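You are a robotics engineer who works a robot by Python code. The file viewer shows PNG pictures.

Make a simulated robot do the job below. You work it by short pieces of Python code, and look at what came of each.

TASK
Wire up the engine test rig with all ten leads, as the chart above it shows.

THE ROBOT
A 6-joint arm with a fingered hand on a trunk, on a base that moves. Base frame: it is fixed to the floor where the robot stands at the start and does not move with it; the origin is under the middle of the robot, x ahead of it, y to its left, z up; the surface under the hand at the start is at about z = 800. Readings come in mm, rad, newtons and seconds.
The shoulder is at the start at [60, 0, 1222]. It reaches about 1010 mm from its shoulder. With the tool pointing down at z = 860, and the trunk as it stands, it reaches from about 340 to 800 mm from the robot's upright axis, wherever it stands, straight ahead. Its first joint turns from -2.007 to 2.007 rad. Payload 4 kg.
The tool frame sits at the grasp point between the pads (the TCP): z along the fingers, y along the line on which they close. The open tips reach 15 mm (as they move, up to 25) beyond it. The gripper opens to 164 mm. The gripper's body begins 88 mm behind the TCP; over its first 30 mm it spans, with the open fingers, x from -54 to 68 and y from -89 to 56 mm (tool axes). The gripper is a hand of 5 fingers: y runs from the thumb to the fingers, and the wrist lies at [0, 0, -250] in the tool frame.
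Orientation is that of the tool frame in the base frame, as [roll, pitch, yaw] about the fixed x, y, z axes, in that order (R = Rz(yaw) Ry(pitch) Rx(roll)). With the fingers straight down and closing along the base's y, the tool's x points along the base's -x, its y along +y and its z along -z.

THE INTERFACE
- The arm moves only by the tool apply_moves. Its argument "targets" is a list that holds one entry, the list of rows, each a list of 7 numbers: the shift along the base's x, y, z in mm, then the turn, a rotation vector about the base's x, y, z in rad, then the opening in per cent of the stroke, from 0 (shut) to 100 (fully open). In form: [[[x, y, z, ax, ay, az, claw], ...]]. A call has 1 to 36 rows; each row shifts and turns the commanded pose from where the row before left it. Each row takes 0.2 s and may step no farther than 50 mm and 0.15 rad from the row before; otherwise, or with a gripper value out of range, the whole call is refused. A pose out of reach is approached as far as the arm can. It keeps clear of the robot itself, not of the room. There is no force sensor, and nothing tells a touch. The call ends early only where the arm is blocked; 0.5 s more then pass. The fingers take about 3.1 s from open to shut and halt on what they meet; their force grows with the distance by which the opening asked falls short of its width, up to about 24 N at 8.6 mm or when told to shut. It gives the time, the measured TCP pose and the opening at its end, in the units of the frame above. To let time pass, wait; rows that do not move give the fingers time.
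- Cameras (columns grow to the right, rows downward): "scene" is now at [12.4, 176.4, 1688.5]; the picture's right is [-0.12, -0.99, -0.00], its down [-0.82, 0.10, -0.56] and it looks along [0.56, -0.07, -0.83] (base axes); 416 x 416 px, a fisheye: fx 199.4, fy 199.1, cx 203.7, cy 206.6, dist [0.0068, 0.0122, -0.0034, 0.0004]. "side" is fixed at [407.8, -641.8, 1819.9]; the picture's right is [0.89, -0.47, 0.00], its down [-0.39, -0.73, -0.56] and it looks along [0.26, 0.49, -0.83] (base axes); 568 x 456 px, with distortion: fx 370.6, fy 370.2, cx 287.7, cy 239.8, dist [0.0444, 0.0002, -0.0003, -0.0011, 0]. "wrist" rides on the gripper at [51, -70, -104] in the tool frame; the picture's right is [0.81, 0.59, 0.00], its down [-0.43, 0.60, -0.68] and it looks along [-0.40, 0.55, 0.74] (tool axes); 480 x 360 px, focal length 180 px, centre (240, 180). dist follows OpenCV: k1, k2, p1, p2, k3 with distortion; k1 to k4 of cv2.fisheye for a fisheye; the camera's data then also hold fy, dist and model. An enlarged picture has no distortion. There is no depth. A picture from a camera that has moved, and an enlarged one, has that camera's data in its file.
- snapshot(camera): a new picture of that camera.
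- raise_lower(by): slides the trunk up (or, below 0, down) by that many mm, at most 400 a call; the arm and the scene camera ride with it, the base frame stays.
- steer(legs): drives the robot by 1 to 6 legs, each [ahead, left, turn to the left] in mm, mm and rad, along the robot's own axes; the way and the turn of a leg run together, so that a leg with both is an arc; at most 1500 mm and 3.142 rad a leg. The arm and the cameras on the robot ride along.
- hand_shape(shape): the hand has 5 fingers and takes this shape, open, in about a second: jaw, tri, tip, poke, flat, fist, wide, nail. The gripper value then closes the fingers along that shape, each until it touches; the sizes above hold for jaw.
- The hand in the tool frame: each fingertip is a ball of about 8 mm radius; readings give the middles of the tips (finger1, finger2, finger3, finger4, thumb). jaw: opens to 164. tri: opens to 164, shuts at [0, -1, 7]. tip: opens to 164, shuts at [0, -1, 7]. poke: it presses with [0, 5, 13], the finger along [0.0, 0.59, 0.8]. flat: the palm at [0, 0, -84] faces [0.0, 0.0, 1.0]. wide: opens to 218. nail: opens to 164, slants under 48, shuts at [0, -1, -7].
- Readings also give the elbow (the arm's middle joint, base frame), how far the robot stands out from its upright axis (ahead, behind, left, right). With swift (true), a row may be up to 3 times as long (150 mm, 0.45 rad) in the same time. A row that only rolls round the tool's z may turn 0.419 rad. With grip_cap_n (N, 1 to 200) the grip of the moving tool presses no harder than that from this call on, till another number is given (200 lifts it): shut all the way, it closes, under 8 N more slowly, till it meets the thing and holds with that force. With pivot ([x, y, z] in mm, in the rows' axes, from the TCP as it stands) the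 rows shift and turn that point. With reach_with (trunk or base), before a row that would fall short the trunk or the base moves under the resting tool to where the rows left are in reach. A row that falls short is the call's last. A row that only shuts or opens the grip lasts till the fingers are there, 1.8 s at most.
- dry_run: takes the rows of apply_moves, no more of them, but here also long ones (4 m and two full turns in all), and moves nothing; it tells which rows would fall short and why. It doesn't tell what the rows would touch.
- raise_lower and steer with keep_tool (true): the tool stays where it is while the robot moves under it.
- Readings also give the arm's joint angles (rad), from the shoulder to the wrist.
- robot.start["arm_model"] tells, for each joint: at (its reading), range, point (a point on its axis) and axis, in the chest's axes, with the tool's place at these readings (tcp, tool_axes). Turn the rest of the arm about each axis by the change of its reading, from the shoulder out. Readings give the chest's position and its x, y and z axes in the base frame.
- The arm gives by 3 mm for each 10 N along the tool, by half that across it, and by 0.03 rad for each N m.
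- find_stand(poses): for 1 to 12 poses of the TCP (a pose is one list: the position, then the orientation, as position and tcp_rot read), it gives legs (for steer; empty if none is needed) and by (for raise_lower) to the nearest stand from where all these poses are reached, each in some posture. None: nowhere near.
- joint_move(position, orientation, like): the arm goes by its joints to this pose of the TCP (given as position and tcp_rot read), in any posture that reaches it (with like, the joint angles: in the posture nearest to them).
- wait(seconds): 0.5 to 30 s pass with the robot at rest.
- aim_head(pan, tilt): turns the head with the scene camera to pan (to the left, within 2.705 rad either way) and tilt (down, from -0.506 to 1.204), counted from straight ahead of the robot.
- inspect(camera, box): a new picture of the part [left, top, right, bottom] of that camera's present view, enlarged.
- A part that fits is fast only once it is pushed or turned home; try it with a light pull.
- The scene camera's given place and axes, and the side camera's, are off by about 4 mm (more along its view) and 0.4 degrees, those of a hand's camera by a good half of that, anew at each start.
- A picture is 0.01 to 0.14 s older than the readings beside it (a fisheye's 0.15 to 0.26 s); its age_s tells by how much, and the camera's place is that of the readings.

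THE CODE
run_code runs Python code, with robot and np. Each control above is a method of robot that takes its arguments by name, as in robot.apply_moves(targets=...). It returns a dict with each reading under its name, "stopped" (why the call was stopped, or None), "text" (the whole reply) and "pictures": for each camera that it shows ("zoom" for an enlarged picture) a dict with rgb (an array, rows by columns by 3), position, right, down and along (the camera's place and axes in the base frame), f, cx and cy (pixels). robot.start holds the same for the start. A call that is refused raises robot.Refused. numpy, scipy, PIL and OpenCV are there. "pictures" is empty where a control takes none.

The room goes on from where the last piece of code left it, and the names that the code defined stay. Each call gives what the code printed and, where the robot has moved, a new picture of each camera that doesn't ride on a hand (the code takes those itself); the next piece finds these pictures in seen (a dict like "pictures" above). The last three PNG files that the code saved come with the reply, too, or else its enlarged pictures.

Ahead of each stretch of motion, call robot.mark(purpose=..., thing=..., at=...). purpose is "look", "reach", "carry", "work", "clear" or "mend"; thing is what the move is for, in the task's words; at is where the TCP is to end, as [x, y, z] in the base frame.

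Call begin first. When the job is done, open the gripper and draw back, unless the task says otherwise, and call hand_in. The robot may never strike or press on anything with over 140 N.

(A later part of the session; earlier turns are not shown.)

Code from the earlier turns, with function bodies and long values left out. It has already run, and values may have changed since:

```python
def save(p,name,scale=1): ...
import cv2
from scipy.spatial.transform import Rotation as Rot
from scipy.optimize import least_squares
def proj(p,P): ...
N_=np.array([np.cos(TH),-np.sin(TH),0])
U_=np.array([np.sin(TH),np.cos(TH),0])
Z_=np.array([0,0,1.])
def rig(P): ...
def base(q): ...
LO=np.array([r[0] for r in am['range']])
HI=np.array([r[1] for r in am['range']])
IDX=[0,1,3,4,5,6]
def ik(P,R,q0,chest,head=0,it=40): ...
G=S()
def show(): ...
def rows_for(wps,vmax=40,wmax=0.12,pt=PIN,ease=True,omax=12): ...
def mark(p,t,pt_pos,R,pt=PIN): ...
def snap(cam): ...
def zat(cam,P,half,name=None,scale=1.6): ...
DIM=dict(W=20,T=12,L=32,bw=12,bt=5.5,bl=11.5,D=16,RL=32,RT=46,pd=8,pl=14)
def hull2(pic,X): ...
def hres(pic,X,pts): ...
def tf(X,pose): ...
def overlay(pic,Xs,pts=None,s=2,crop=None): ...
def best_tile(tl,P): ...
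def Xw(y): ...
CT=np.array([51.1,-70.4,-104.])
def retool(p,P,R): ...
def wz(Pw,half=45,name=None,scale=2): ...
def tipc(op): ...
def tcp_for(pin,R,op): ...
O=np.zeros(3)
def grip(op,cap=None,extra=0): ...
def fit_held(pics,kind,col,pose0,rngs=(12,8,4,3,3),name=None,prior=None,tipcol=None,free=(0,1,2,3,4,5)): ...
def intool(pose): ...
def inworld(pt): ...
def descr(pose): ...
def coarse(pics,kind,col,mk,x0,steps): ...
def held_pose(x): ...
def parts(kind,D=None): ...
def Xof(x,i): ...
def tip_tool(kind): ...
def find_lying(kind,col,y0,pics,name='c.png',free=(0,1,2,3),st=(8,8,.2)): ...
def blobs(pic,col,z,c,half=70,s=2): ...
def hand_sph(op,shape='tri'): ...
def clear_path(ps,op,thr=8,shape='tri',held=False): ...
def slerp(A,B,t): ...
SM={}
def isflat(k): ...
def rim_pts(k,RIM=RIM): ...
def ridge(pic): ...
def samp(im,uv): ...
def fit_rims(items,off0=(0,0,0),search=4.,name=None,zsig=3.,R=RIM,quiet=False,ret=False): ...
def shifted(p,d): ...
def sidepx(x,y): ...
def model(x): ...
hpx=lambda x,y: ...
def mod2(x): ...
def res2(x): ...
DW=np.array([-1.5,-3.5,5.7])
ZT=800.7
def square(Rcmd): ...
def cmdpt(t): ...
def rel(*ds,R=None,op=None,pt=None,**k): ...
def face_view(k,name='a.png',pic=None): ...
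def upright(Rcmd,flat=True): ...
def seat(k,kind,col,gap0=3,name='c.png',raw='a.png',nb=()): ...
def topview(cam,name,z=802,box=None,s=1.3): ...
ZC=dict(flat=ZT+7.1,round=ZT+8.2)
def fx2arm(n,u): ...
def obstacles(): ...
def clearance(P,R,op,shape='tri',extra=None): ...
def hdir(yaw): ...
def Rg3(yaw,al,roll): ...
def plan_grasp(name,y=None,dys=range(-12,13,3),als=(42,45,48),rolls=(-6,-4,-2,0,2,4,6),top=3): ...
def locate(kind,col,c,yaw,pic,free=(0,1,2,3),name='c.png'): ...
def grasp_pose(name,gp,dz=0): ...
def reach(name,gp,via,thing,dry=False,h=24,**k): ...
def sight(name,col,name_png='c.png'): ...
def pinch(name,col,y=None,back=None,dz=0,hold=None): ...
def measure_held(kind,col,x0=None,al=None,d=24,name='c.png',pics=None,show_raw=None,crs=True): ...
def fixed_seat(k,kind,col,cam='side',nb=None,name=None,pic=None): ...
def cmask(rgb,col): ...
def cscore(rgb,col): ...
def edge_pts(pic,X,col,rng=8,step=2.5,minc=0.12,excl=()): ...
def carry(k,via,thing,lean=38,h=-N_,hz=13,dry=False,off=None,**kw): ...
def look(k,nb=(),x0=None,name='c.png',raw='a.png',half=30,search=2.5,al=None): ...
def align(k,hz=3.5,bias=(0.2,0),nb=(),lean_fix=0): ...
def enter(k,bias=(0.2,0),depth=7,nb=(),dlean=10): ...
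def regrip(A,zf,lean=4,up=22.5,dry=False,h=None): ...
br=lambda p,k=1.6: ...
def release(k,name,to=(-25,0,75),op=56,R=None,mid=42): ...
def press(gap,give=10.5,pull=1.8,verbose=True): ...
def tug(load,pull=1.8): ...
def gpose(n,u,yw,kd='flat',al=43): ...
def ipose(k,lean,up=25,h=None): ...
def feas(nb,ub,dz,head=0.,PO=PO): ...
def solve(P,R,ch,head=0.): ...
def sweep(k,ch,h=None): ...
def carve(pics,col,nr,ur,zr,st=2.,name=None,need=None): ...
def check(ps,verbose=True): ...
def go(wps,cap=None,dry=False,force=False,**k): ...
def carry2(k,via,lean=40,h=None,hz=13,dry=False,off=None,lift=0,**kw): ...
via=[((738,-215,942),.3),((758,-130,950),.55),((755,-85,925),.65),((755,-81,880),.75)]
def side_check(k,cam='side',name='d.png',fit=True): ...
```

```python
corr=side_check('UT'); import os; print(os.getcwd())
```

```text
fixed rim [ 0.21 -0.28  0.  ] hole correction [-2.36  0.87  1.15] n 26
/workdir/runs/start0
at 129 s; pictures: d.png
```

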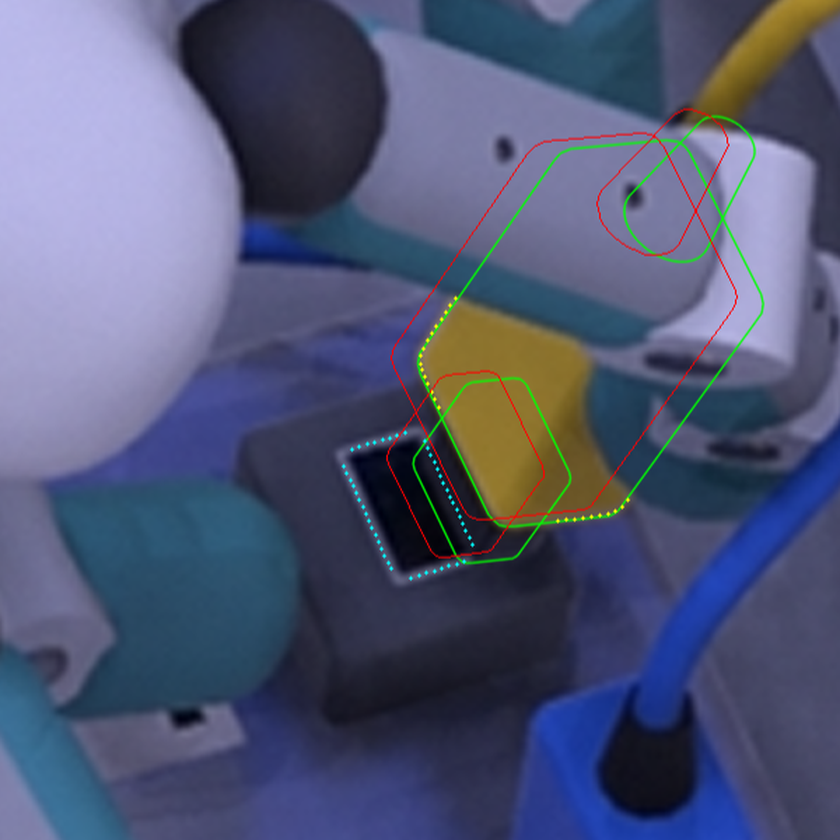

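```python
def look2(k,nb=(),cam='side',search=2.5,al=None,x0=None):
    look(k,nb=nb,search=search,al=al,x0=x0,raw=None)
    if cam:
        c=side_check(k,cam)
        if np.linalg.norm(c)<6: G.hole=G.hole+c; G.off=G.off+c
    save(np.clip(wz(base(G.hole+[0,0,10]),50)['rgb']*1.4,0,255).astype(np.uint8),'a.png',2)
    print('  => tip - hole',G.tipw-G.hole)
def align2(k,hz=3.3,bias=(0.2,0),side_fix=True):
    kd=G.kind; tt=tip_tool(kd); R=G.cR; Rw=G.R@G.held[1]; side=np.cross(Z_,G.h)
    if kd=='flat':
        x=Rw[:,0]; w=np.cross(x,U_*np.sign(x@U_))
    else:
        a=Rw[:,2]; w=np.cross(a,-Z_); w=(w@G.h)*G.h
    if side_fix and np.linalg.norm(w)>.022: R=Rot.from_rotvec(w).as_matrix()@R
    d=G.hole+[bias[0],bias[1],hz]-G.tipw; p=G.cP+G.cR@cmdpt(tt)
    go([(p+base([d[0],d[1],d[2]*.6]),R,G.open),(p+base(d),R,G.open)] if abs(d[2])>3 else [(p+base(d),R,G.open)],pt=cmdpt(tt),vmax=4.5,ease=False)
G.hole=G.hole+corr; G.off=G.off+corr
align2('UT',hz=3.2,bias=(0.2,0)); look2('UT')
```

```text
t 129.8 stopped None | tcp rig [784.11 -80.16 885.4 ] meas-cmd [-0.93  1.03  0.62] rot [-2.5  2.6 -0.4] w 36.0 q [ 0.22  0.09  2.2   0.02  0.16 -0.13]
   tips [[112.8, -35.9, -11.6], [15.6, 20.2, 6.3], [-15.4, 20.6, 7.1], [-112.9, -37.0, -11.3], [0.2, -25.9, 6.2]]
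  held: face [ 2.25 -1.98 19.42] alpha,lean,roll [60.06  3.05 -1.19] | pinch behind face 25.8 off axis [-0.78  0.13  0.  ] (np.float64(0.22), 242)
  rims: shift [-4.01 -3.52  7.47] res 0.34 [('UT', 26)]
  own rim [0. 0. 0.] tip - hole [ 1.6  -0.    3.49] tilt n,u deg [-20.16  -0.89] width axis [-0.02  1.   -0.01]
  fixed rim [ 0.34 -0.31  0.  ] hole correction [ 0.87 -0.34 -0.42] n 26
  => tip - hole [0.73 0.34 3.91]
at 130 s; pictures: scene, side, b.png, d.png, a.png
```

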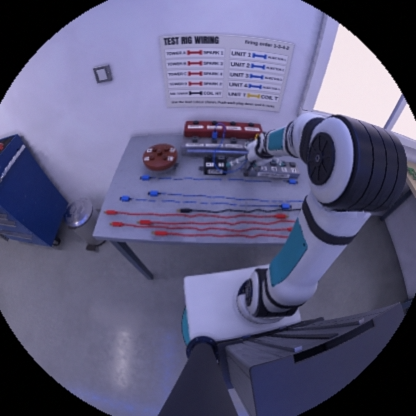

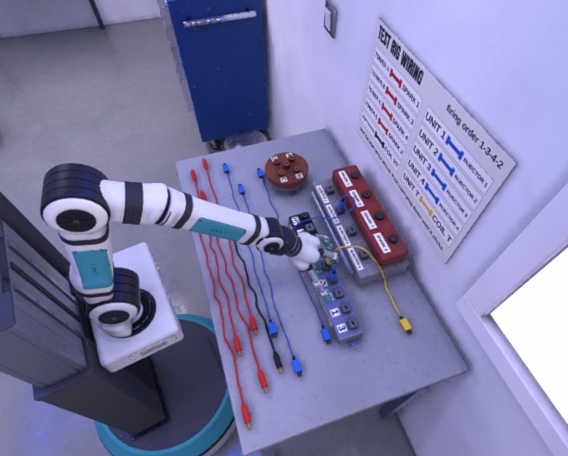

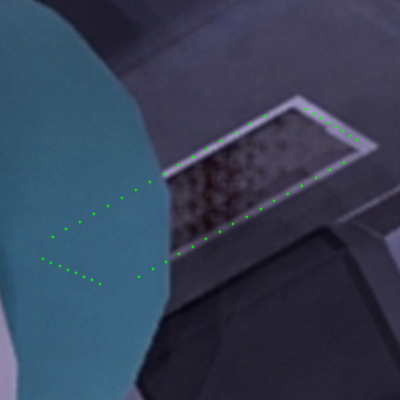

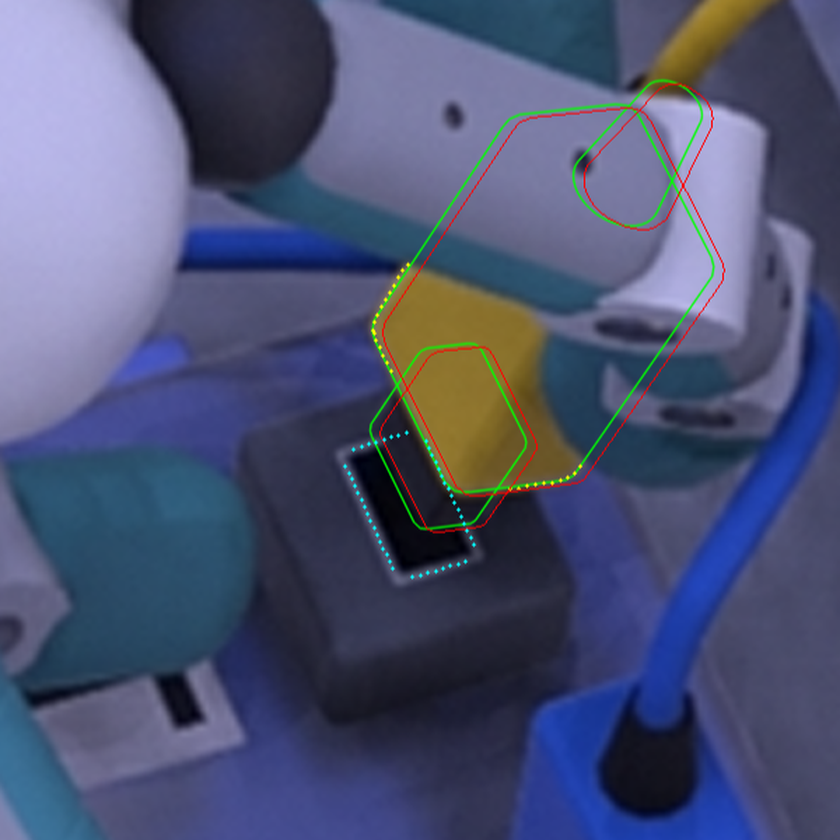

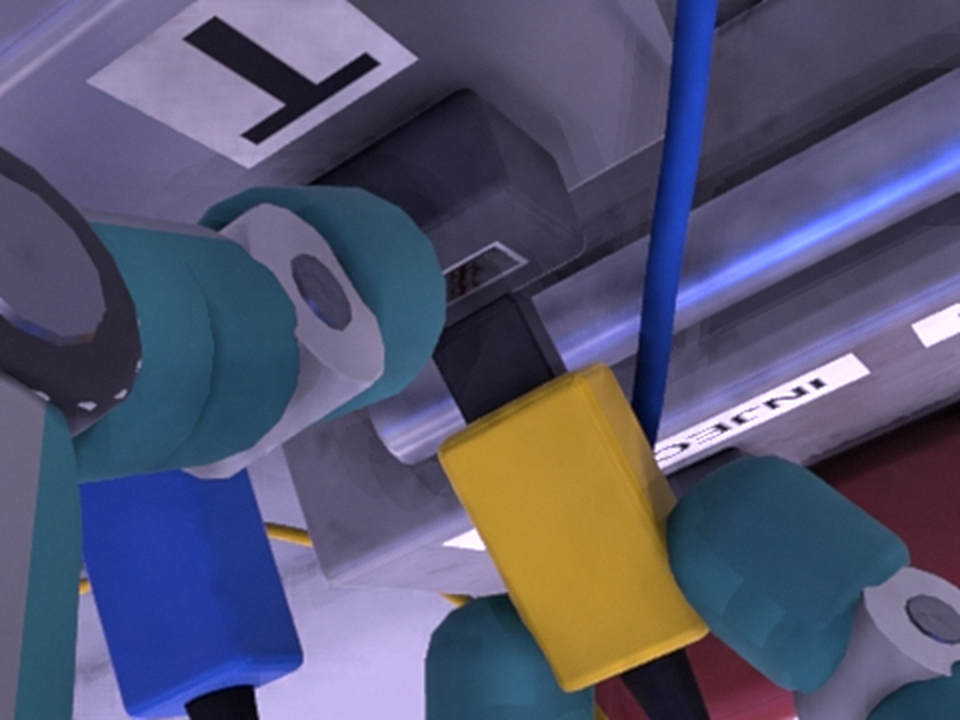

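```python
enter('UT',bias=(-0.1,0),depth=5,dlean=8); c=side_check('UT')
```

```text
t 131.7 stopped None | tcp rig [770.55 -81.47 879.1 ] meas-cmd [1.21 0.15 1.9 ] rot [-4.7 -0.1 -2.9] w 35.8 q [ 0.21  0.1   2.14 -0.04  0.34 -0.04]
   tips [[112.8, -35.9, -11.6], [15.0, 21.4, 6.7], [-13.4, 20.7, 7.3], [-112.9, -37.0, -11.3], [0.2, -25.9, 6.2]]
  held: face [ 2.12  8.66 26.97] alpha,lean,roll [33.12  2.45  1.62] | pinch behind face 23.5 off axis [-0.33 -0.52 -0.  ] (np.float64(0.25), 196)
  tip - hole about [-0.7  -0.36 -4.52] tilt [-1.11 -0.93]
  fixed rim [1.   1.89 0.  ] hole correction [-0.77  0.29  0.4 ] n 20
at 132 s; pictures: scene, side, c.png, a.png, d.png
```

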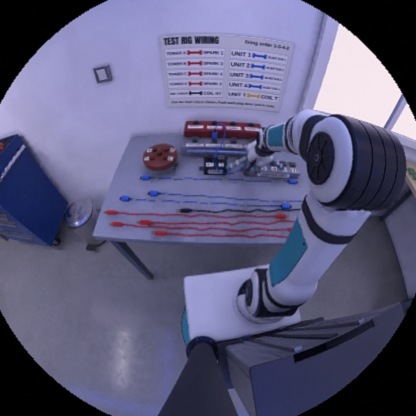

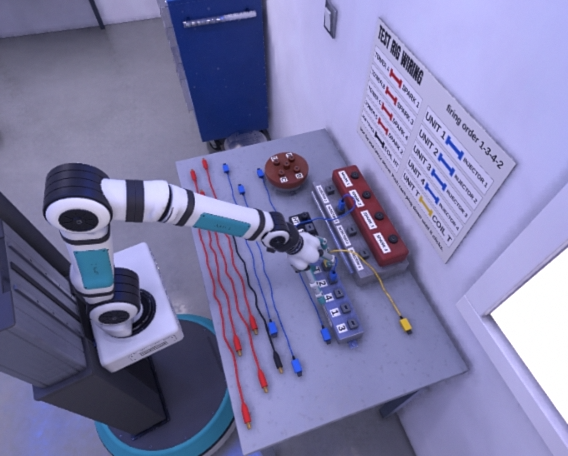

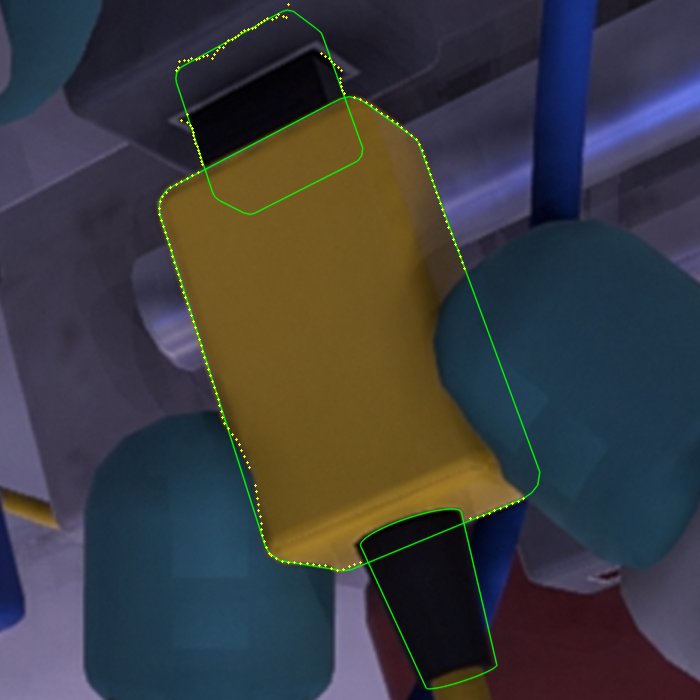

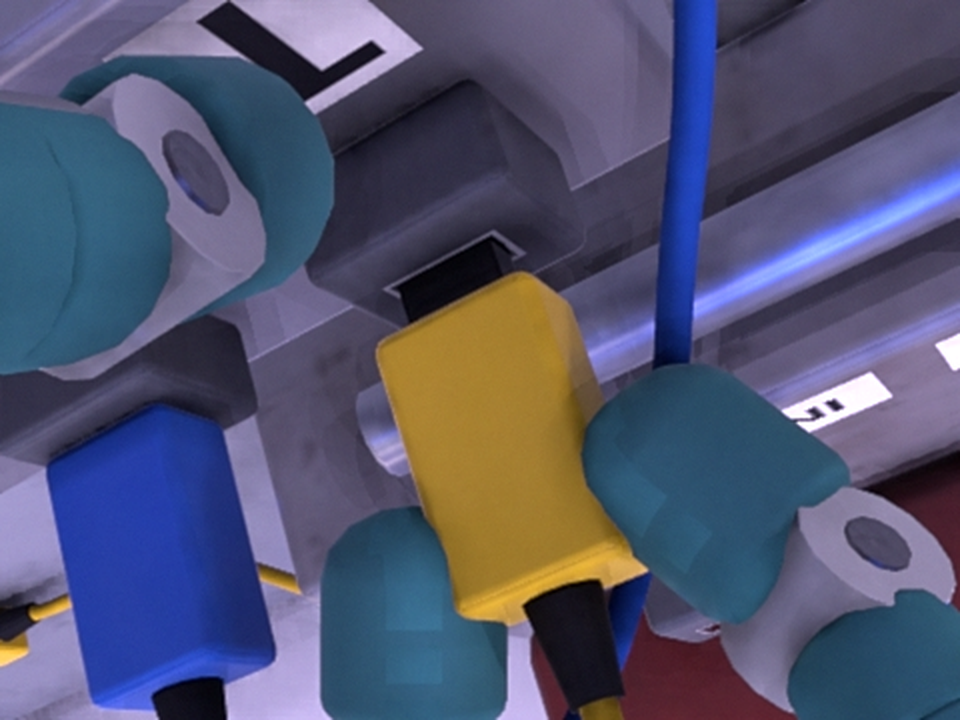

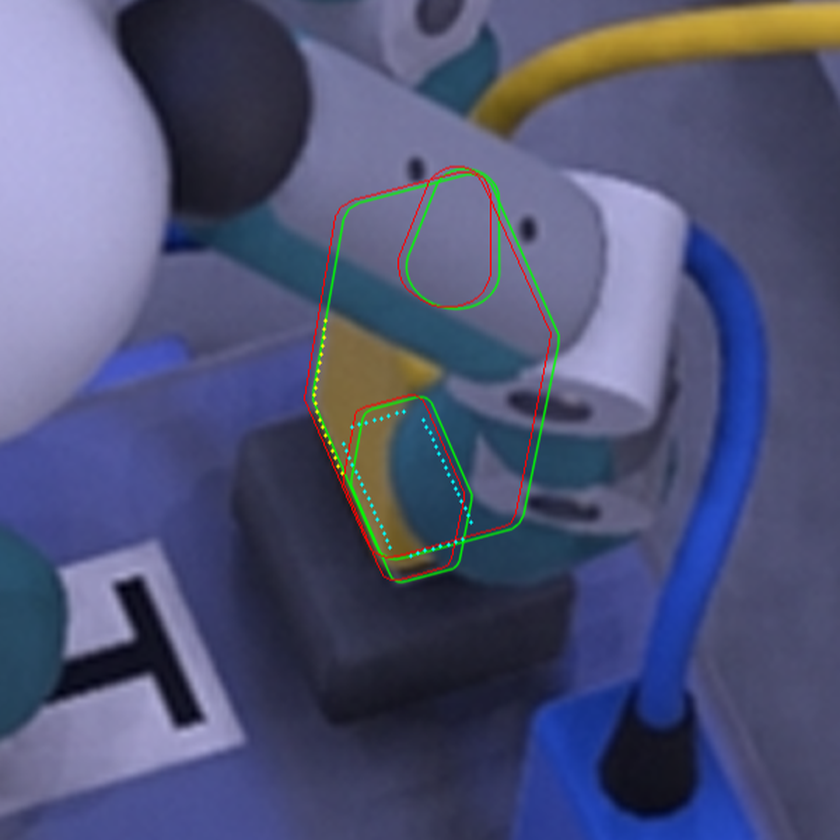

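```python
def home(k,lean=4,up=21,give=10.5,A=None,gap=None):
    kd=G.kind; L=DIM['bl'] if kd=='flat' else DIM['pl']; a=G.pose[1][:,2]
    if gap is None: gap=float(np.clip(rig(G.pose[0])[2]+(G.P-G.cP)[2]-G.hole[2],2,L))
    A=G.hole[:2] if A is None else A; print('  gap',round(gap,1))
    regrip(A,G.hole[2]+gap,lean=lean,up=up)
    G.gap=gap; G.A1=wz(base(G.hole+[0,0,6]),34); save(br(G.A1),'a.png',1.5)
def finish(k,give=10.5,gap=None):
    load=press(G.gap if gap is None else gap,give); A2=wz(base(G.hole+[0,0,6]),34); tug(load); A3=wz(base(G.hole+[0,0,6]),34)
    save(np.hstack([br(G.A1),br(A2),br(A3)]),'a.png',1.3)
home('UT')
```

```text
gap 6.4
  rows 9 q end [ 0.22  0.39  1.62  0.01  1.06 -0.07] min|J6| 0.35 max step 0.19
  near: {}
  near: {}
  near: {}
  near: {}
  near: {}
t 134.4 stopped None | tcp rig [790.19 -80.23 891.2 ] meas-cmd [-1.77  0.08  2.42] rot [-2.   4.2 -0.1] w 29.8 q [ 0.21  0.38  1.62  0.    1.07 -0.06]
   tips [[94.9, -30.2, 2.7], [7.6, 13.6, 1.4], [-7.5, 12.7, 2.6], [-89.2, -28.6, 4.6], [0.4, -12.0, 0.8]]
at 134 s; pictures: scene, side, a.png
```

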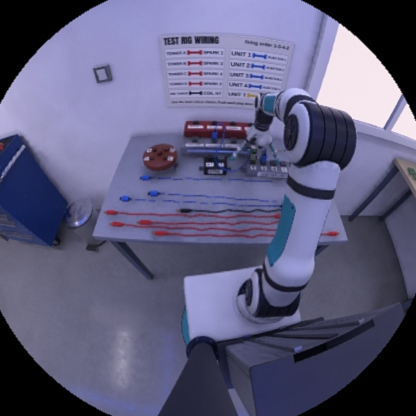

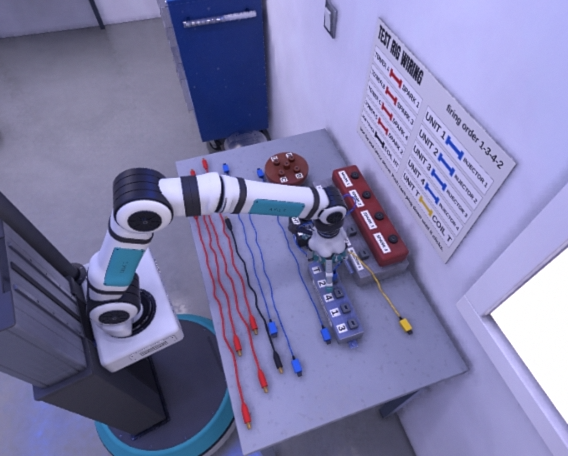

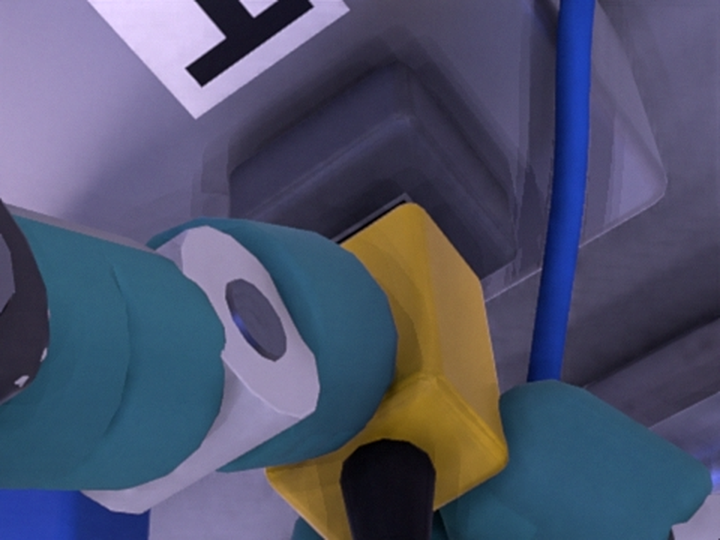

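```python
finish('UT',give=8.5); topview('side','b.png');
```

```text
t 135.1 stopped None | tcp rig [792.76 -81.75 882.9 ] meas-cmd [ 0.79 -1.44  8.99] rot [-2.  -2.8 -0.1] w 28.4 q [ 0.21  0.39  1.63  0.    1.04 -0.06]
   tips [[90.8, -29.7, 5.3], [6.9, 12.6, 1.9], [-7.4, 12.6, 4.0], [-89.1, -28.7, 5.5], [0.1, -9.8, 0.8]]
  went down 8.3, give 9.0
t 135.8 stopped None | tcp rig [790.53 -80.48 884.3 ] meas-cmd [-1.43 -0.17 -0.4 ] rot [-3.   6.2 -0.1] w 26.0 q [ 0.22  0.39  1.62  0.    1.06 -0.06]
   tips [[88.7, -28.7, 5.4], [6.8, 13.3, 2.3], [-7.9, 12.9, 3.2], [-89.3, -29.0, 6.4], [-0.3, -11.0, 1.8]]
  came up 1.4
at 136 s; pictures: scene, side, a.png, b.png
```

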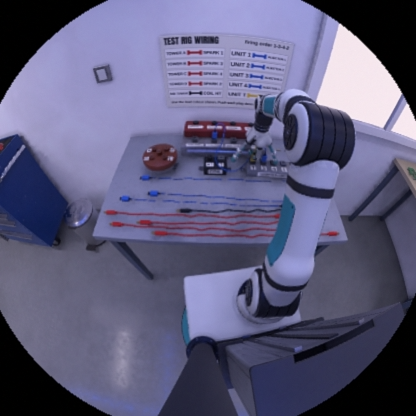

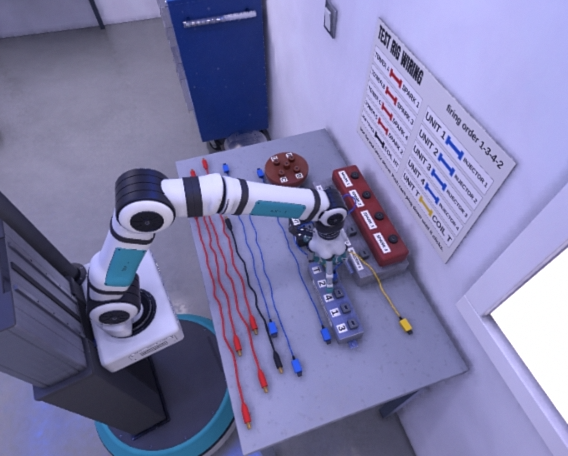

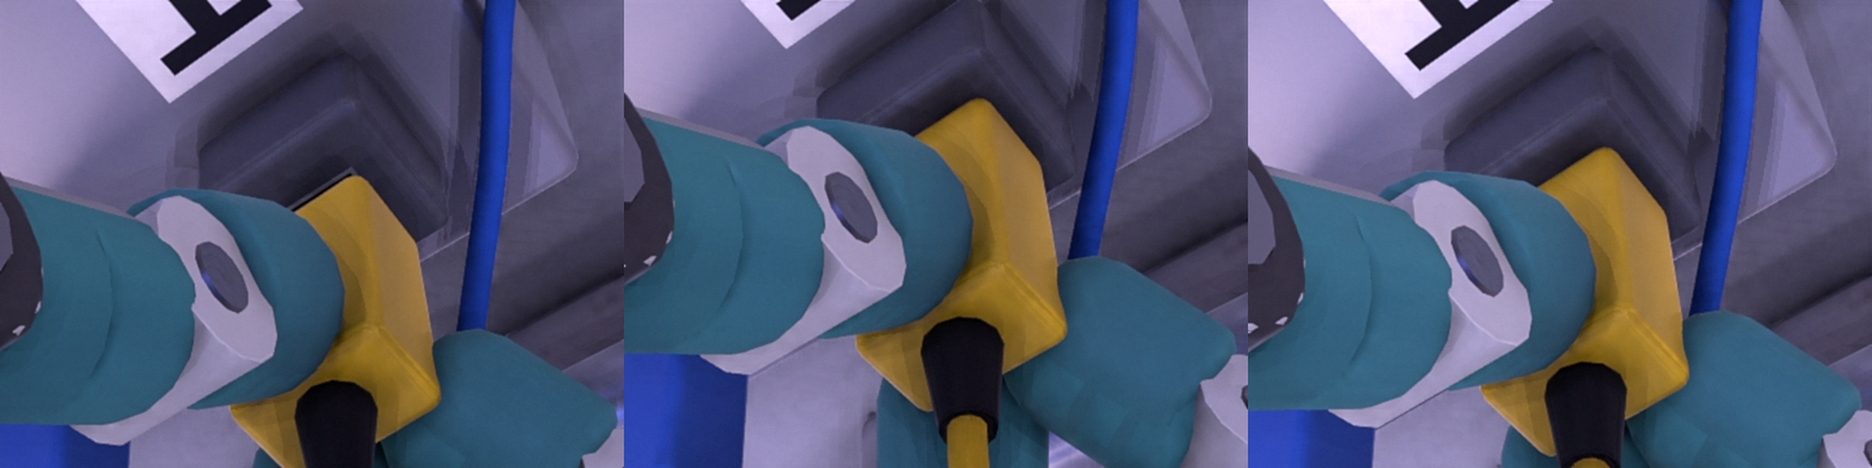

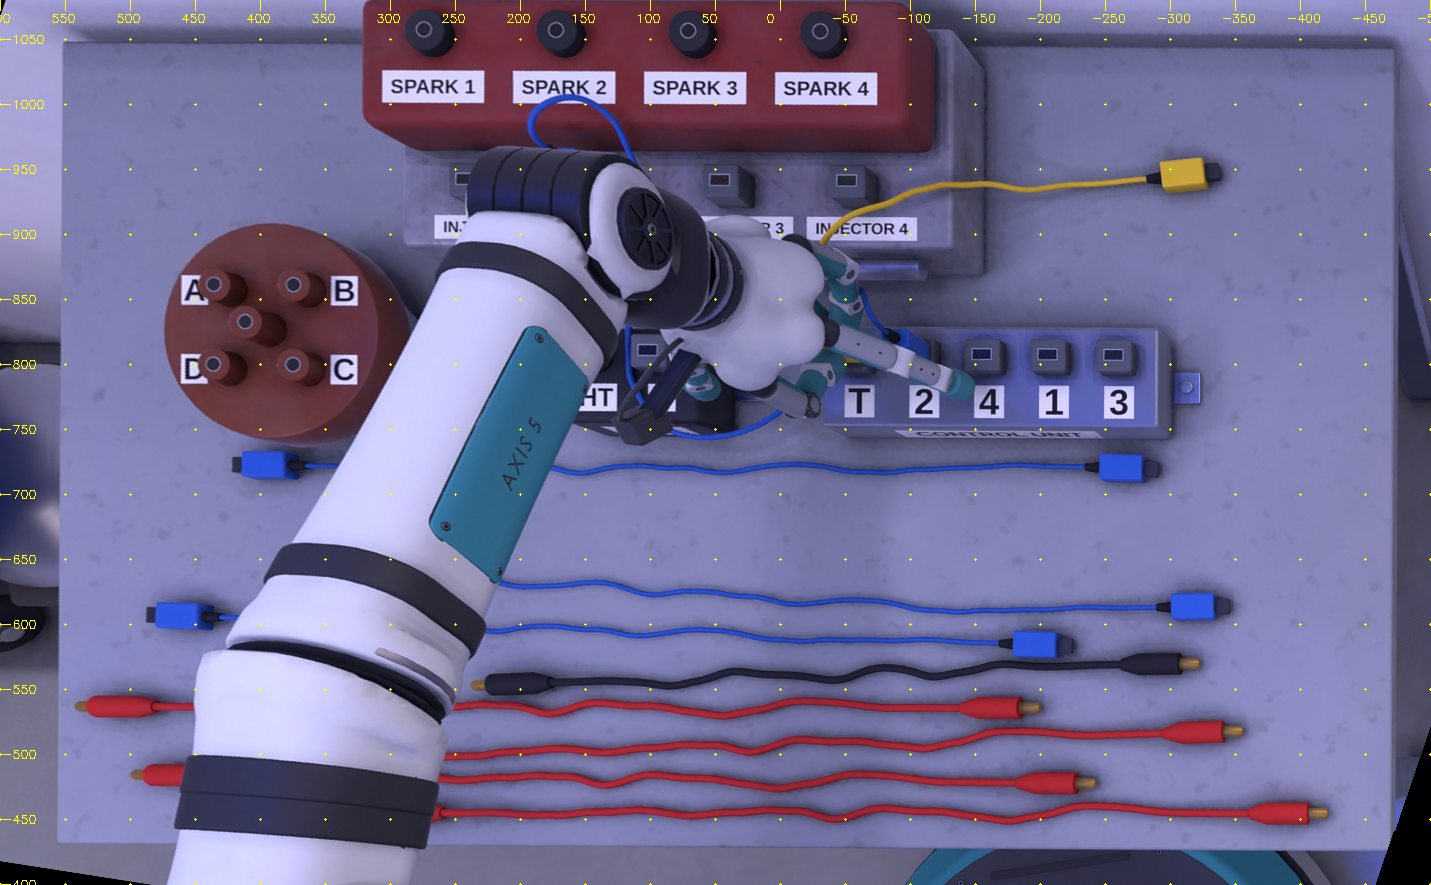

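```python
pic=zat('side',base([945,-310,808]),25,'a.png')
y=locate('flat','yellow',np.array([945,-310.]),-1.5,shifted(pic,DW),free=(0,1,3))
G.lying['yF']=(y[0],y[1],y[3],'flat'); G.plugged['UT']='y'
plan_grasp('yF')
print(solve(*gpose(y[0]-25,y[1],y[3]),G.chest,G.head))
def scoop_pose(y,dy,al,roll,lat,h,back,op,far):
    """pose that puts the far fingertip at lat beside the plug's axis, h over the table; far: unit vector (rig n,u) to the far side"""
    a=hdir(y[3]); R=Rg3(y[3]+np.radians(dy),al,roll); s=np.cross(Z_,a); s=s*np.sign(s@base([*far,0]))
    r=(op+16)/2; t=np.array([.588*r*np.sign(R[:,0]@s),.809*r,7]); tip=base([y[0],y[1],ZT+h])-back*a+lat*s
    return tip-R@t,R,s,t
G.target='yF'
for dy,roll in ((-4,13),(-4,-13),(-6,15),(-8,14)):
    P,R,s,t=scoop_pose(y,dy,44,roll,17,18.5,21,58,(1,0)); print(dy,roll,'near tip h',(P+R@(t*[-1,1,1]))[2]-ZT,{'-'.join(k):round(float(v),1) for k,v in clearance(P,R,58).items() if v<12},solve(P,R,G.chest,G.head))
```

```text
plug [ 945.7  -330.37  807.8 ] yaw deg -83.8 res 0.44 n 112
   -6.3 (-12, 45, 6, {'f4-wall': -2.8})
   -6.3 (-12, 42, 6, {'f4-wall': -2.9})
   -6.5 (-12, 48, 6, {'f4-wall': -2.6})
(np.float64(0.3226937078212224), array([ 0.29,  0.92,  0.  ,  1.12, -0.93,  1.09, -1.37]))
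-4 13 near tip h 8.711929723389744 {'f3-table': 10.5, 'f2-table': 0.5, 'f4-wall': 6.2} (np.float64(0.44728452153220166), array([ 0.3 ,  0.87,  0.  ,  1.18, -0.97,  0.97, -1.13]))
-4 -13 near tip h 28.288070276610256 {'f3-table': 10.3, 'f4-wall': -20.6, 'wrist-wall': 4.7} (np.float64(-0.017944689271396762), array([ 0.28,  1.35,  0.  ,  0.28, -0.83,  1.56, -1.81]))
-6 15 near tip h 7.238265709499046 {'f3-table': 10.5, 'f2-table': -1.1, 'f4-wall': 10.1} (np.float64(0.4449148512483908), array([ 0.3 ,  0.87,  0.  ,  1.18, -0.98,  0.97, -1.07]))
-8 14 near tip h 7.973494478667249 {'f3-table': 10.5, 'f2-table': -0.3, 'f4-wall': 9.9} (np.float64(0.39116638749811594), array([ 0.3 ,  0.9 ,  0.  ,  1.13, -0.95,  1.02, -1.09]))
at 136 s; pictures: a.png, c.png
```

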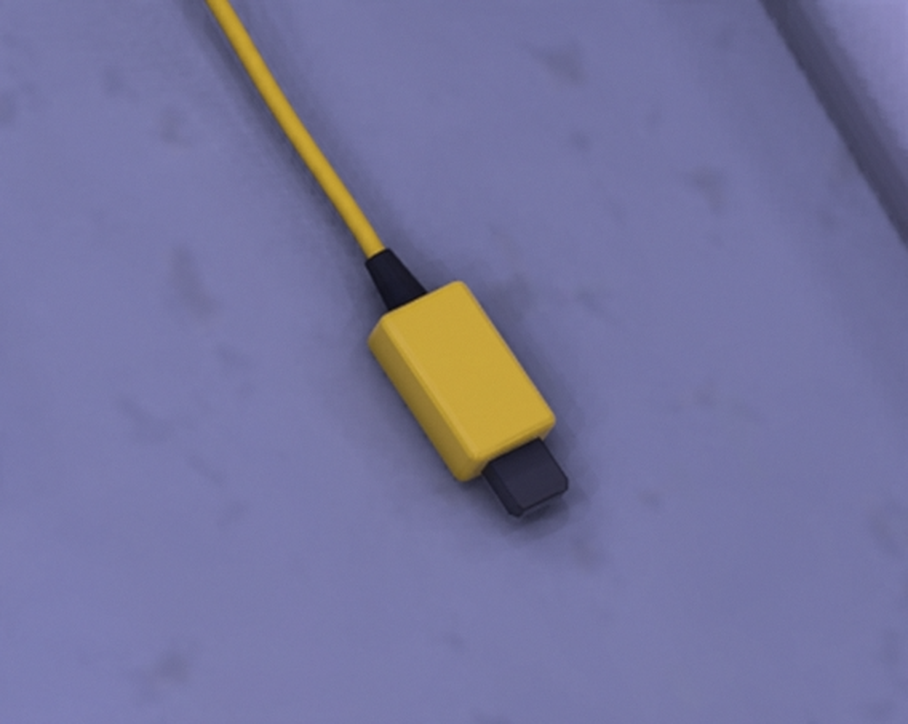

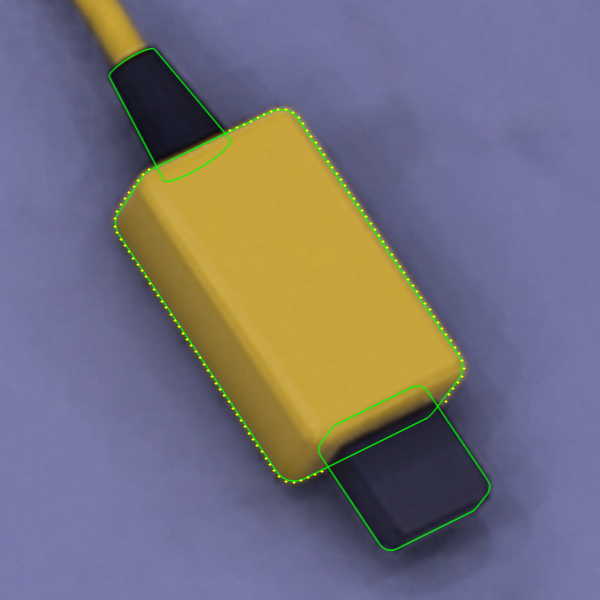

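```python
def release_wps(lift=70,lean_to=None,shift=(-6,0)):
    R0=G.cR; p=G.cP
    return [(p,R0,20),(p+[0,0,1.5],R0,32),(p+[0,0,14],R0,42),(p+[0,0,38],R0,52),(p+base([shift[0],shift[1],lift]),R0,56)]
def leave(k,name,lift=70,shift=(-6,0)):
    wp=release_wps(lift,shift=shift); mark('clear',G.thing,wp[-1][0],G.cR,O); G.plugged[k]=name; go(wp,pt=O,vmax=26,omax=11,ease=False)
leave('UT','y',lift=72,shift=(0,-8))
G.off=np.array([-3,-4,7.]); save(snap('wrist'),'d.png',2)
G.thing='yellow lead, far plug'
P,R,s,t=scoop_pose(y,-7,44,14,17,19,21,58,(1,0)); G.target='yF'
wp=[(base([850,-170,990]),slerp(G.cR,R,.4),58),(P+base([-22,25,75]),slerp(G.cR,R,.92),58),(P+base([-4,0,22]),R,58)]
ps=go(wp,pt=O,dry=True,wmax=.135); clear_path(ps,58,thr=12)
```

```text
t 137.7 stopped None | tcp rig [792.74 -88.13 959.1 ] meas-cmd [0.77 0.18 2.4 ] rot [-1.   6.2 -0.1] w 56.7 q [ 0.23  0.34  1.51  0.01  1.22 -0.08]
   tips [[113.5, -36.2, -11.3], [20.8, 29.0, 6.6], [-20.9, 29.4, 5.8], [-111.8, -36.1, -10.5], [-0.5, -35.7, 6.3]]
  PROBLEM [ 0.22  0.52  1.2  -0.21  1.43 -0.39] 0.0022976778853160654
  PROBLEM [ 0.22  0.57  1.13 -0.28  1.47 -0.5 ] 0.002338946612361755
  PROBLEM [ 0.22  0.61  1.07 -0.35  1.48 -0.6 ] 0.0025644959903831535
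  PROBLEM [ 0.22  0.64  1.04 -0.42  1.47 -0.71] 0.0033039689726712847
  PROBLEM [ 0.23  0.67  1.04 -0.49  1.44 -0.8 ] 0.00372695329718618
  rows 15 q end [ 0.3   0.85  1.16 -0.95  1.02 -1.12] min|J6| 1.02 max step 0.11
  near: {}
at 138 s; pictures: scene, side, d.png
```

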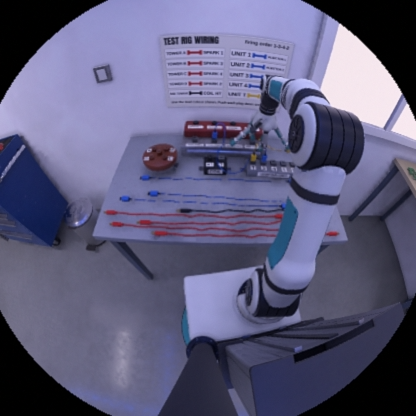

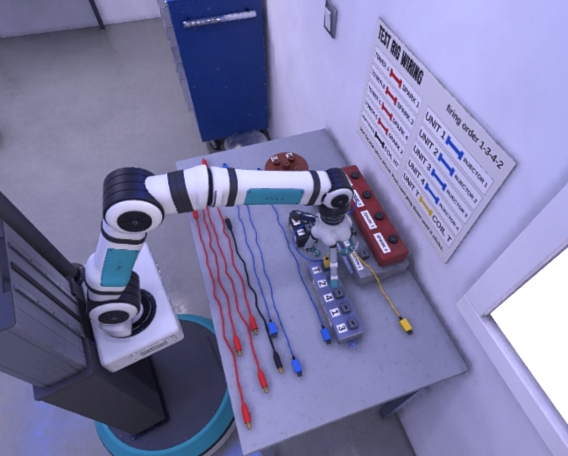

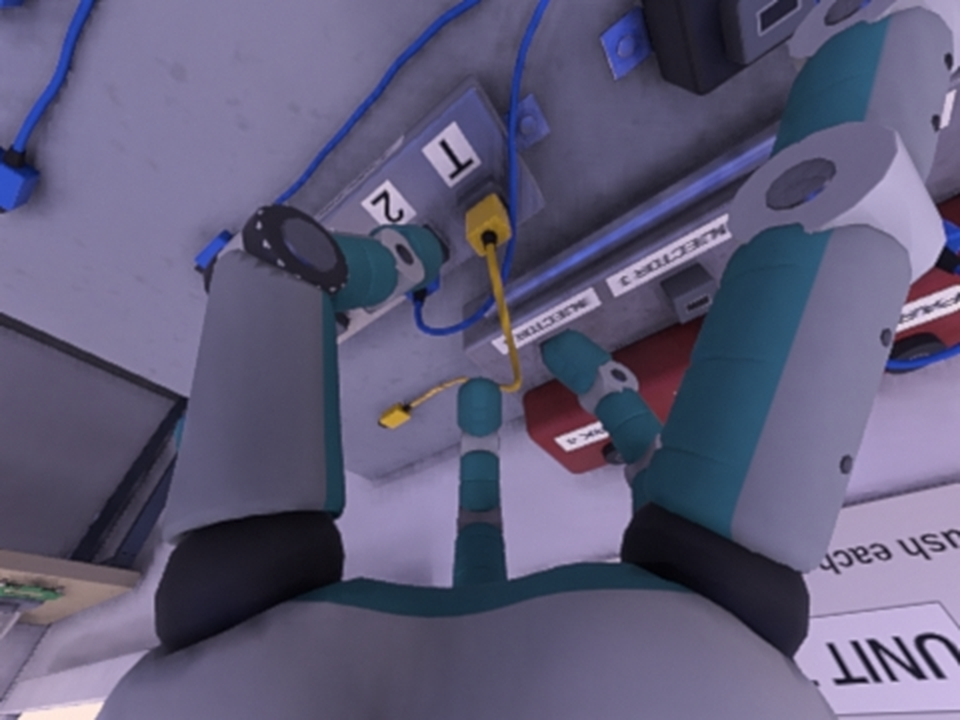

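```python
def bowed(via,Rend,b,op,R0=None):
    R0=G.cR if R0 is None else R0
    return [(np.array(p),Rot.from_rotvec(-U_*np.radians(b)*np.sin(np.pi*np.clip(s,0,1))**.7).as_matrix()@slerp(R0,Rend,s),op) for p,s in via]
def margin(ps):
    q=G.q.copy(); m=9; j6=9; st=0
    for P,R in ps:
        q1,e=ik(P,R,q,G.chest,G.head); st=max(st,np.abs(q1-q).max()); q=q1
        m=min(m,np.minimum(q-LO,HI-q)[IDX].min(),q[3]-.15) if e<1 else min(m,-e/100); j6=min(j6,abs(q[5]))
    return m,j6,st
def best_path(pre,via,end,pt,bows=(0,8,16,24,-8,-16,32,-24),**k):
    out=[]
    for b in bows:
        wp=pre+bowed(via,end[0][1],b,end[0][2])+end; rows,ps=rows_for(wp,pt=pt,**k); m,j6,st=margin(ps)
        out.append((min(m,.1)*3+min(j6,.2)-max(st-.2,0)-abs(b)*.001,b,m,j6,st,wp))
    o=max(out,key=lambda a:a[0]); print('  bow',o[1],'margin %.2f min|J6| %.2f step %.2f'%o[2:5]); return o[5]
wp=best_path([],[(base([845,-165,985]),.4),(P+base([-22,25,75]),.9)],[(P+base([-4,0,22]),R,58)],O,wmax=.135)
ps=go(wp,pt=O,dry=True,wmax=.135); clear_path(ps,58,thr=12)
mark('reach',G.thing,P,R,O); go(wp,pt=O,wmax=.135)
y=sight('yF','yellow'); save(np.hstack([fixed_seat('UT','flat','yellow',nb=('U4','U1')),fixed_seat('U2','flat','blue',nb=('U4','U1'))]),'b.png')
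```

```text
bow 8 margin 0.11 min|J6| 1.02 step 0.10
  rows 15 q end [ 0.3   0.85  1.16 -0.95  1.02 -1.12] min|J6| 1.02 max step 0.1
  near: {}
  rows 15 q end [ 0.3   0.85  1.16 -0.95  1.02 -1.12] min|J6| 1.02 max step 0.1
t 141.1 stopped None | tcp rig [ 929.23 -322.2   861.7 ] meas-cmd [ 0.61  0.83 -0.35] rot [-5.6 -1.6 -1.4] w 59.2 q [ 0.29  0.84  1.18 -0.95  1.02 -1.11]
   tips [[113.5, -36.2, -11.3], [21.7, 29.6, 6.5], [-21.6, 30.0, 5.6], [-113.7, -36.5, -11.2], [0.5, -37.2, 5.9]]
  plug [ 944.7  -328.65  809.02] yaw deg -83.9 res 0.07 n 100
   UT side gap 1.7 1.38 94
   U2 side gap 2.5 1.33 78
at 141 s; pictures: scene, side, a.png, c.png, b.png
```

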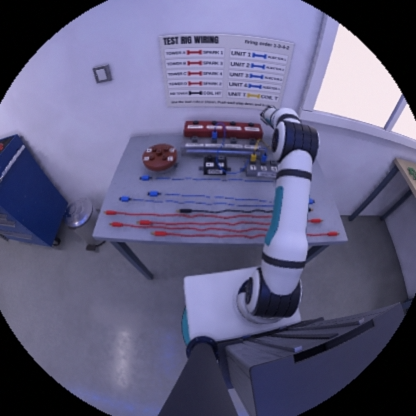

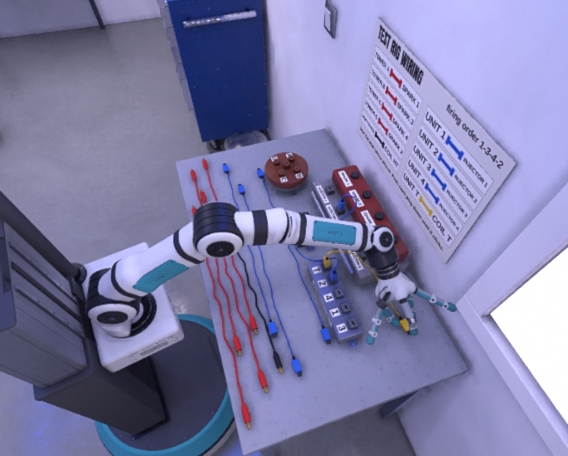

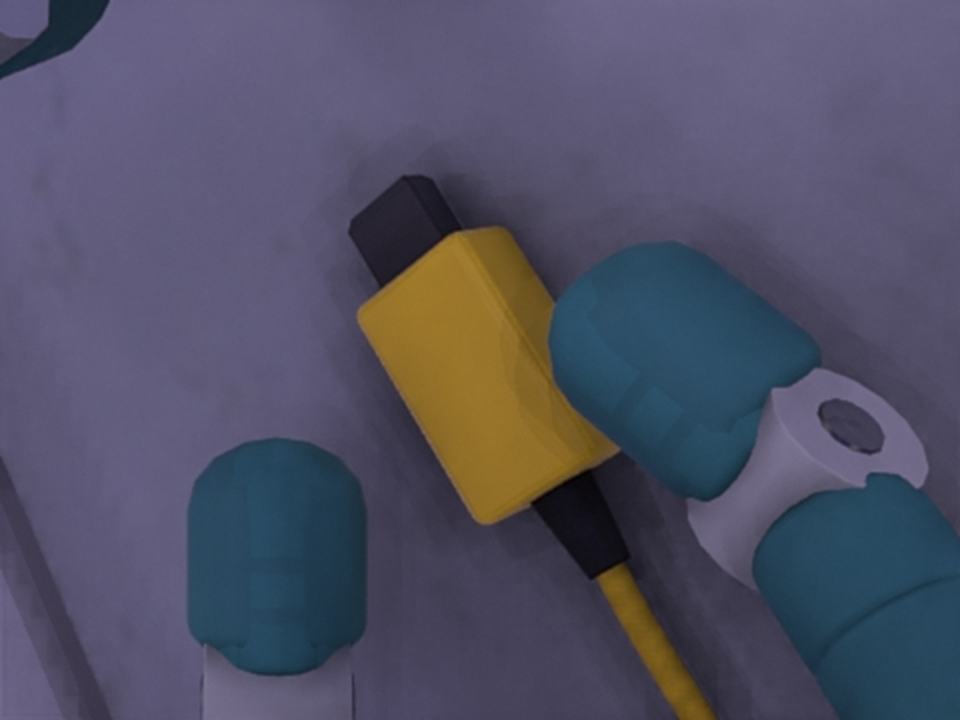

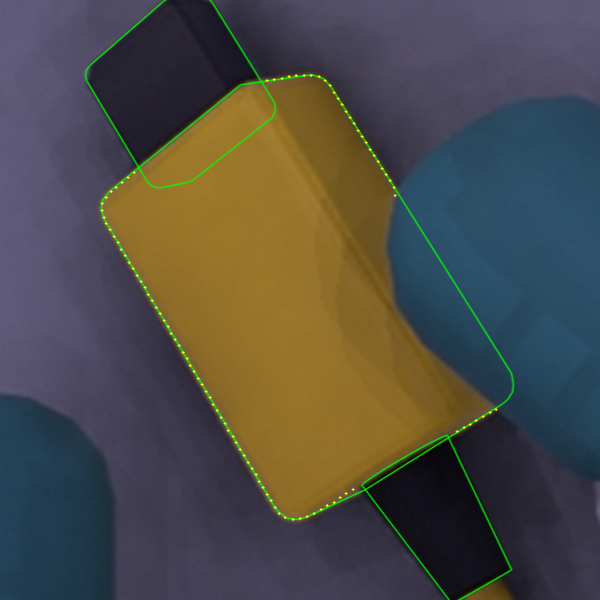

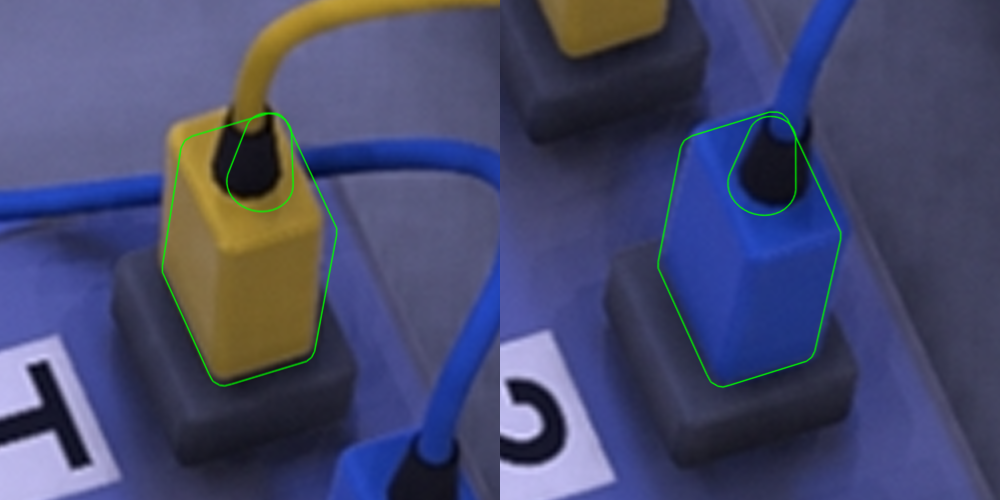

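```python
def full_seat(k,kind,col,views,name=None,quiet=False):
    """views: (camera or picture, neighbour sockets); fits n,u,gap and tilts of a plugged plug"""
    pics=[]
    for cam,nb in views:
        p=zat(cam,base(SM[k]+[0,0,15]),38 if cam=='side' else 33) if isinstance(cam,str) else cam
        if nb: p=shifted(p,-fit_rims([(p,j) for j in nb],zsig=.05,quiet=True,search=3))
        pics.append(p)
    Rw=np.stack([U_,N_,-Z_],1); PT=parts(kind)
    mk=lambda w:(base(SM[k]+[w[1],w[2],w[0]]),Rot.from_rotvec(U_*np.radians(w[3])+N_*np.radians(w[4])+Z_*np.radians(w[5])).as_matrix()@Rw); w=np.array([1.,0,0,0,0,0])
    for rg in (7,5,3,3):
        M={j:tf(v,mk(w)) for j,v in PT.items()}; E=[edge_pts(p,M['body'],col,rng=rg,excl=[M['boot']] if 'boot' in M else [],step=1.5) for p in pics]
        s=least_squares(lambda w:np.concatenate([hres(p,tf(PT['body'],mk(w)),e) for p,e in zip(pics,E)]+[[w[1]*3,w[2]*3,w[3]*.2,w[4]*.2,w[5]*.5]]),w,loss='soft_l1',f_scale=.6); w=s.x
    print('  ',k,'gap %.1f n %.1f u %.1f tilts %.1f %.1f yaw %.1f'%tuple(w),np.median(abs(s.fun)).round(2),[len(e) for e in E])
    im=np.hstack([overlay(p,[tf(v,mk(w)) for j,v in PT.items() if j!='tip'],e,4,420) for p,e in zip(pics,E)])
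    if name: save(im,name)
    return im
ims=[full_seat('UT','flat','yellow',[('side',('U4','U1')),('scene',('U4',))]),full_seat('U2','flat','blue',[('side',('U4','U1')),('scene',('U4',))]),full_seat('I2','flat','blue',[('side',('I1',)),('scene',('I3','I1'))])]
save(np.vstack(ims),'b.png')
```

```text
UT gap 0.9 n 0.1 u 0.6 tilts -2.1 -2.4 yaw -0.5 0.2 [112, 80]
   U2 gap 0.4 n 0.5 u 0.2 tilts 2.1 -0.7 yaw -0.5 0.21 [77, 82]
   I2 gap -0.6 n 0.1 u -0.2 tilts 1.6 1.2 yaw -1.4 0.15 [106, 80]
at 141 s; pictures: b.png
```

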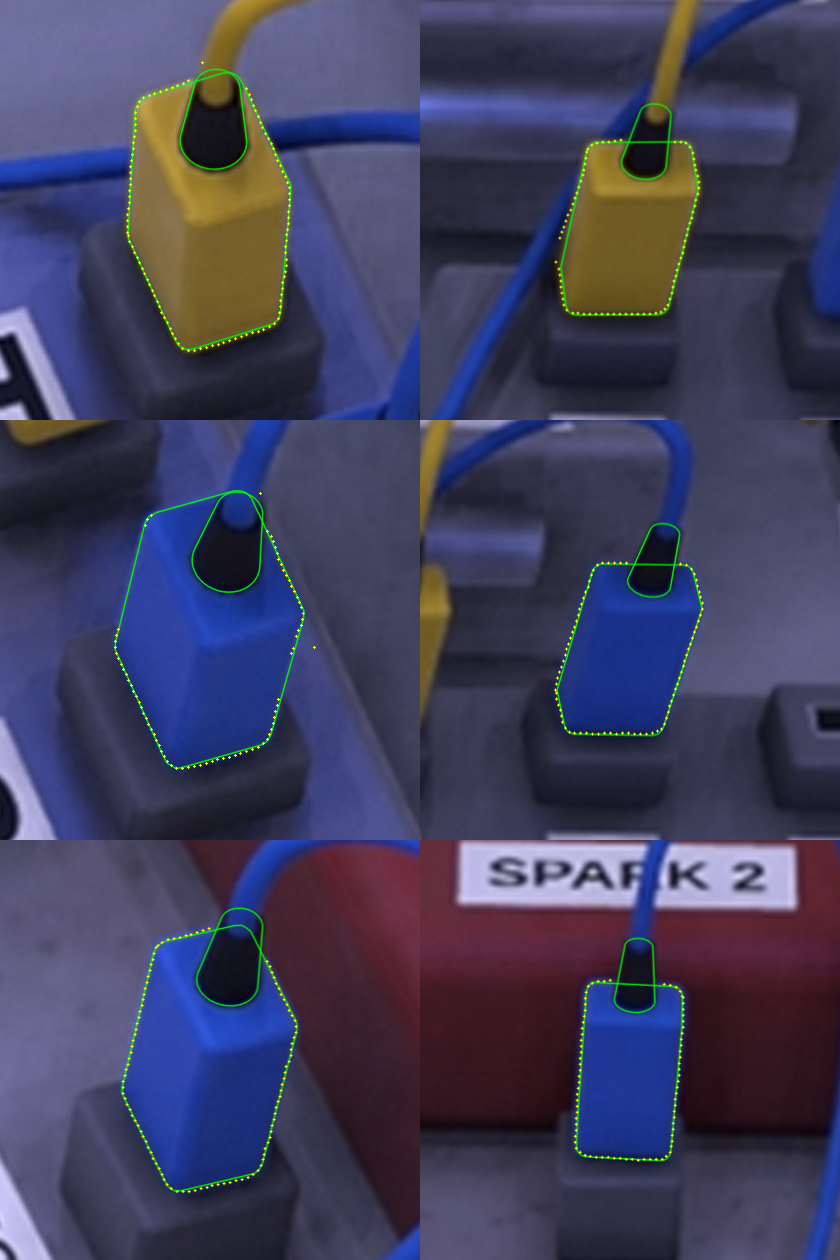

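```python
def scoop(y,dy,al,roll,lat,h,back,drag,far=(1,0),op=58,dry=False,R2=None,name=None):
    dz=np.clip(y[2]-ZC['flat'],-2,2); P,R,s,t=scoop_pose(y,dy,al,roll,lat,h+dz,back,op,far); D=base([*drag,0]); tip=P+R@t; R2=R if R2 is None else R2
    wp=[(tip+[0,0,8],R,op),(tip,R,op),(tip+D*.25,R,op),(tip+D*.65,slerp(R,R2,.5),op),(tip+D,R2,op)]
    ps=go(wp,pt=t,dry=True,vmax=9,ease=False); clear_path(ps,op,thr=8)
    if not dry: mark('work',G.thing,tip+D,R2,t); go(wp,pt=t,vmax=9,ease=False)
scoop(y,-7,44,14,17,19,19,(-31,0))
G.lying['yF']=(y[0]-27,y[1],y[3],'flat'); y=sight('yF','yellow')
```

```text
rows 6 q end [ 0.3   0.79  1.32 -1.    0.96 -1.02] min|J6| 0.96 max step 0.05
  near: {'f2-table': (1.4, 2)}
t 142.6 stopped None | tcp rig [ 900.2  -322.98  842.7 ] meas-cmd [-0.64  0.29  1.43] rot [-5.6 -2.6  1. ] w 59.2 q [ 0.3   0.78  1.33 -1.01  0.96 -1.01]
   tips [[113.5, -36.2, -11.3], [21.7, 29.6, 6.5], [-21.6, 30.0, 5.6], [-113.7, -36.5, -11.2], [0.5, -37.2, 5.9]]
  plug [ 970.22 -316.78  803.76] yaw deg 6.5 res 0.05 n 47
at 143 s; pictures: scene, side, a.png, c.png
```

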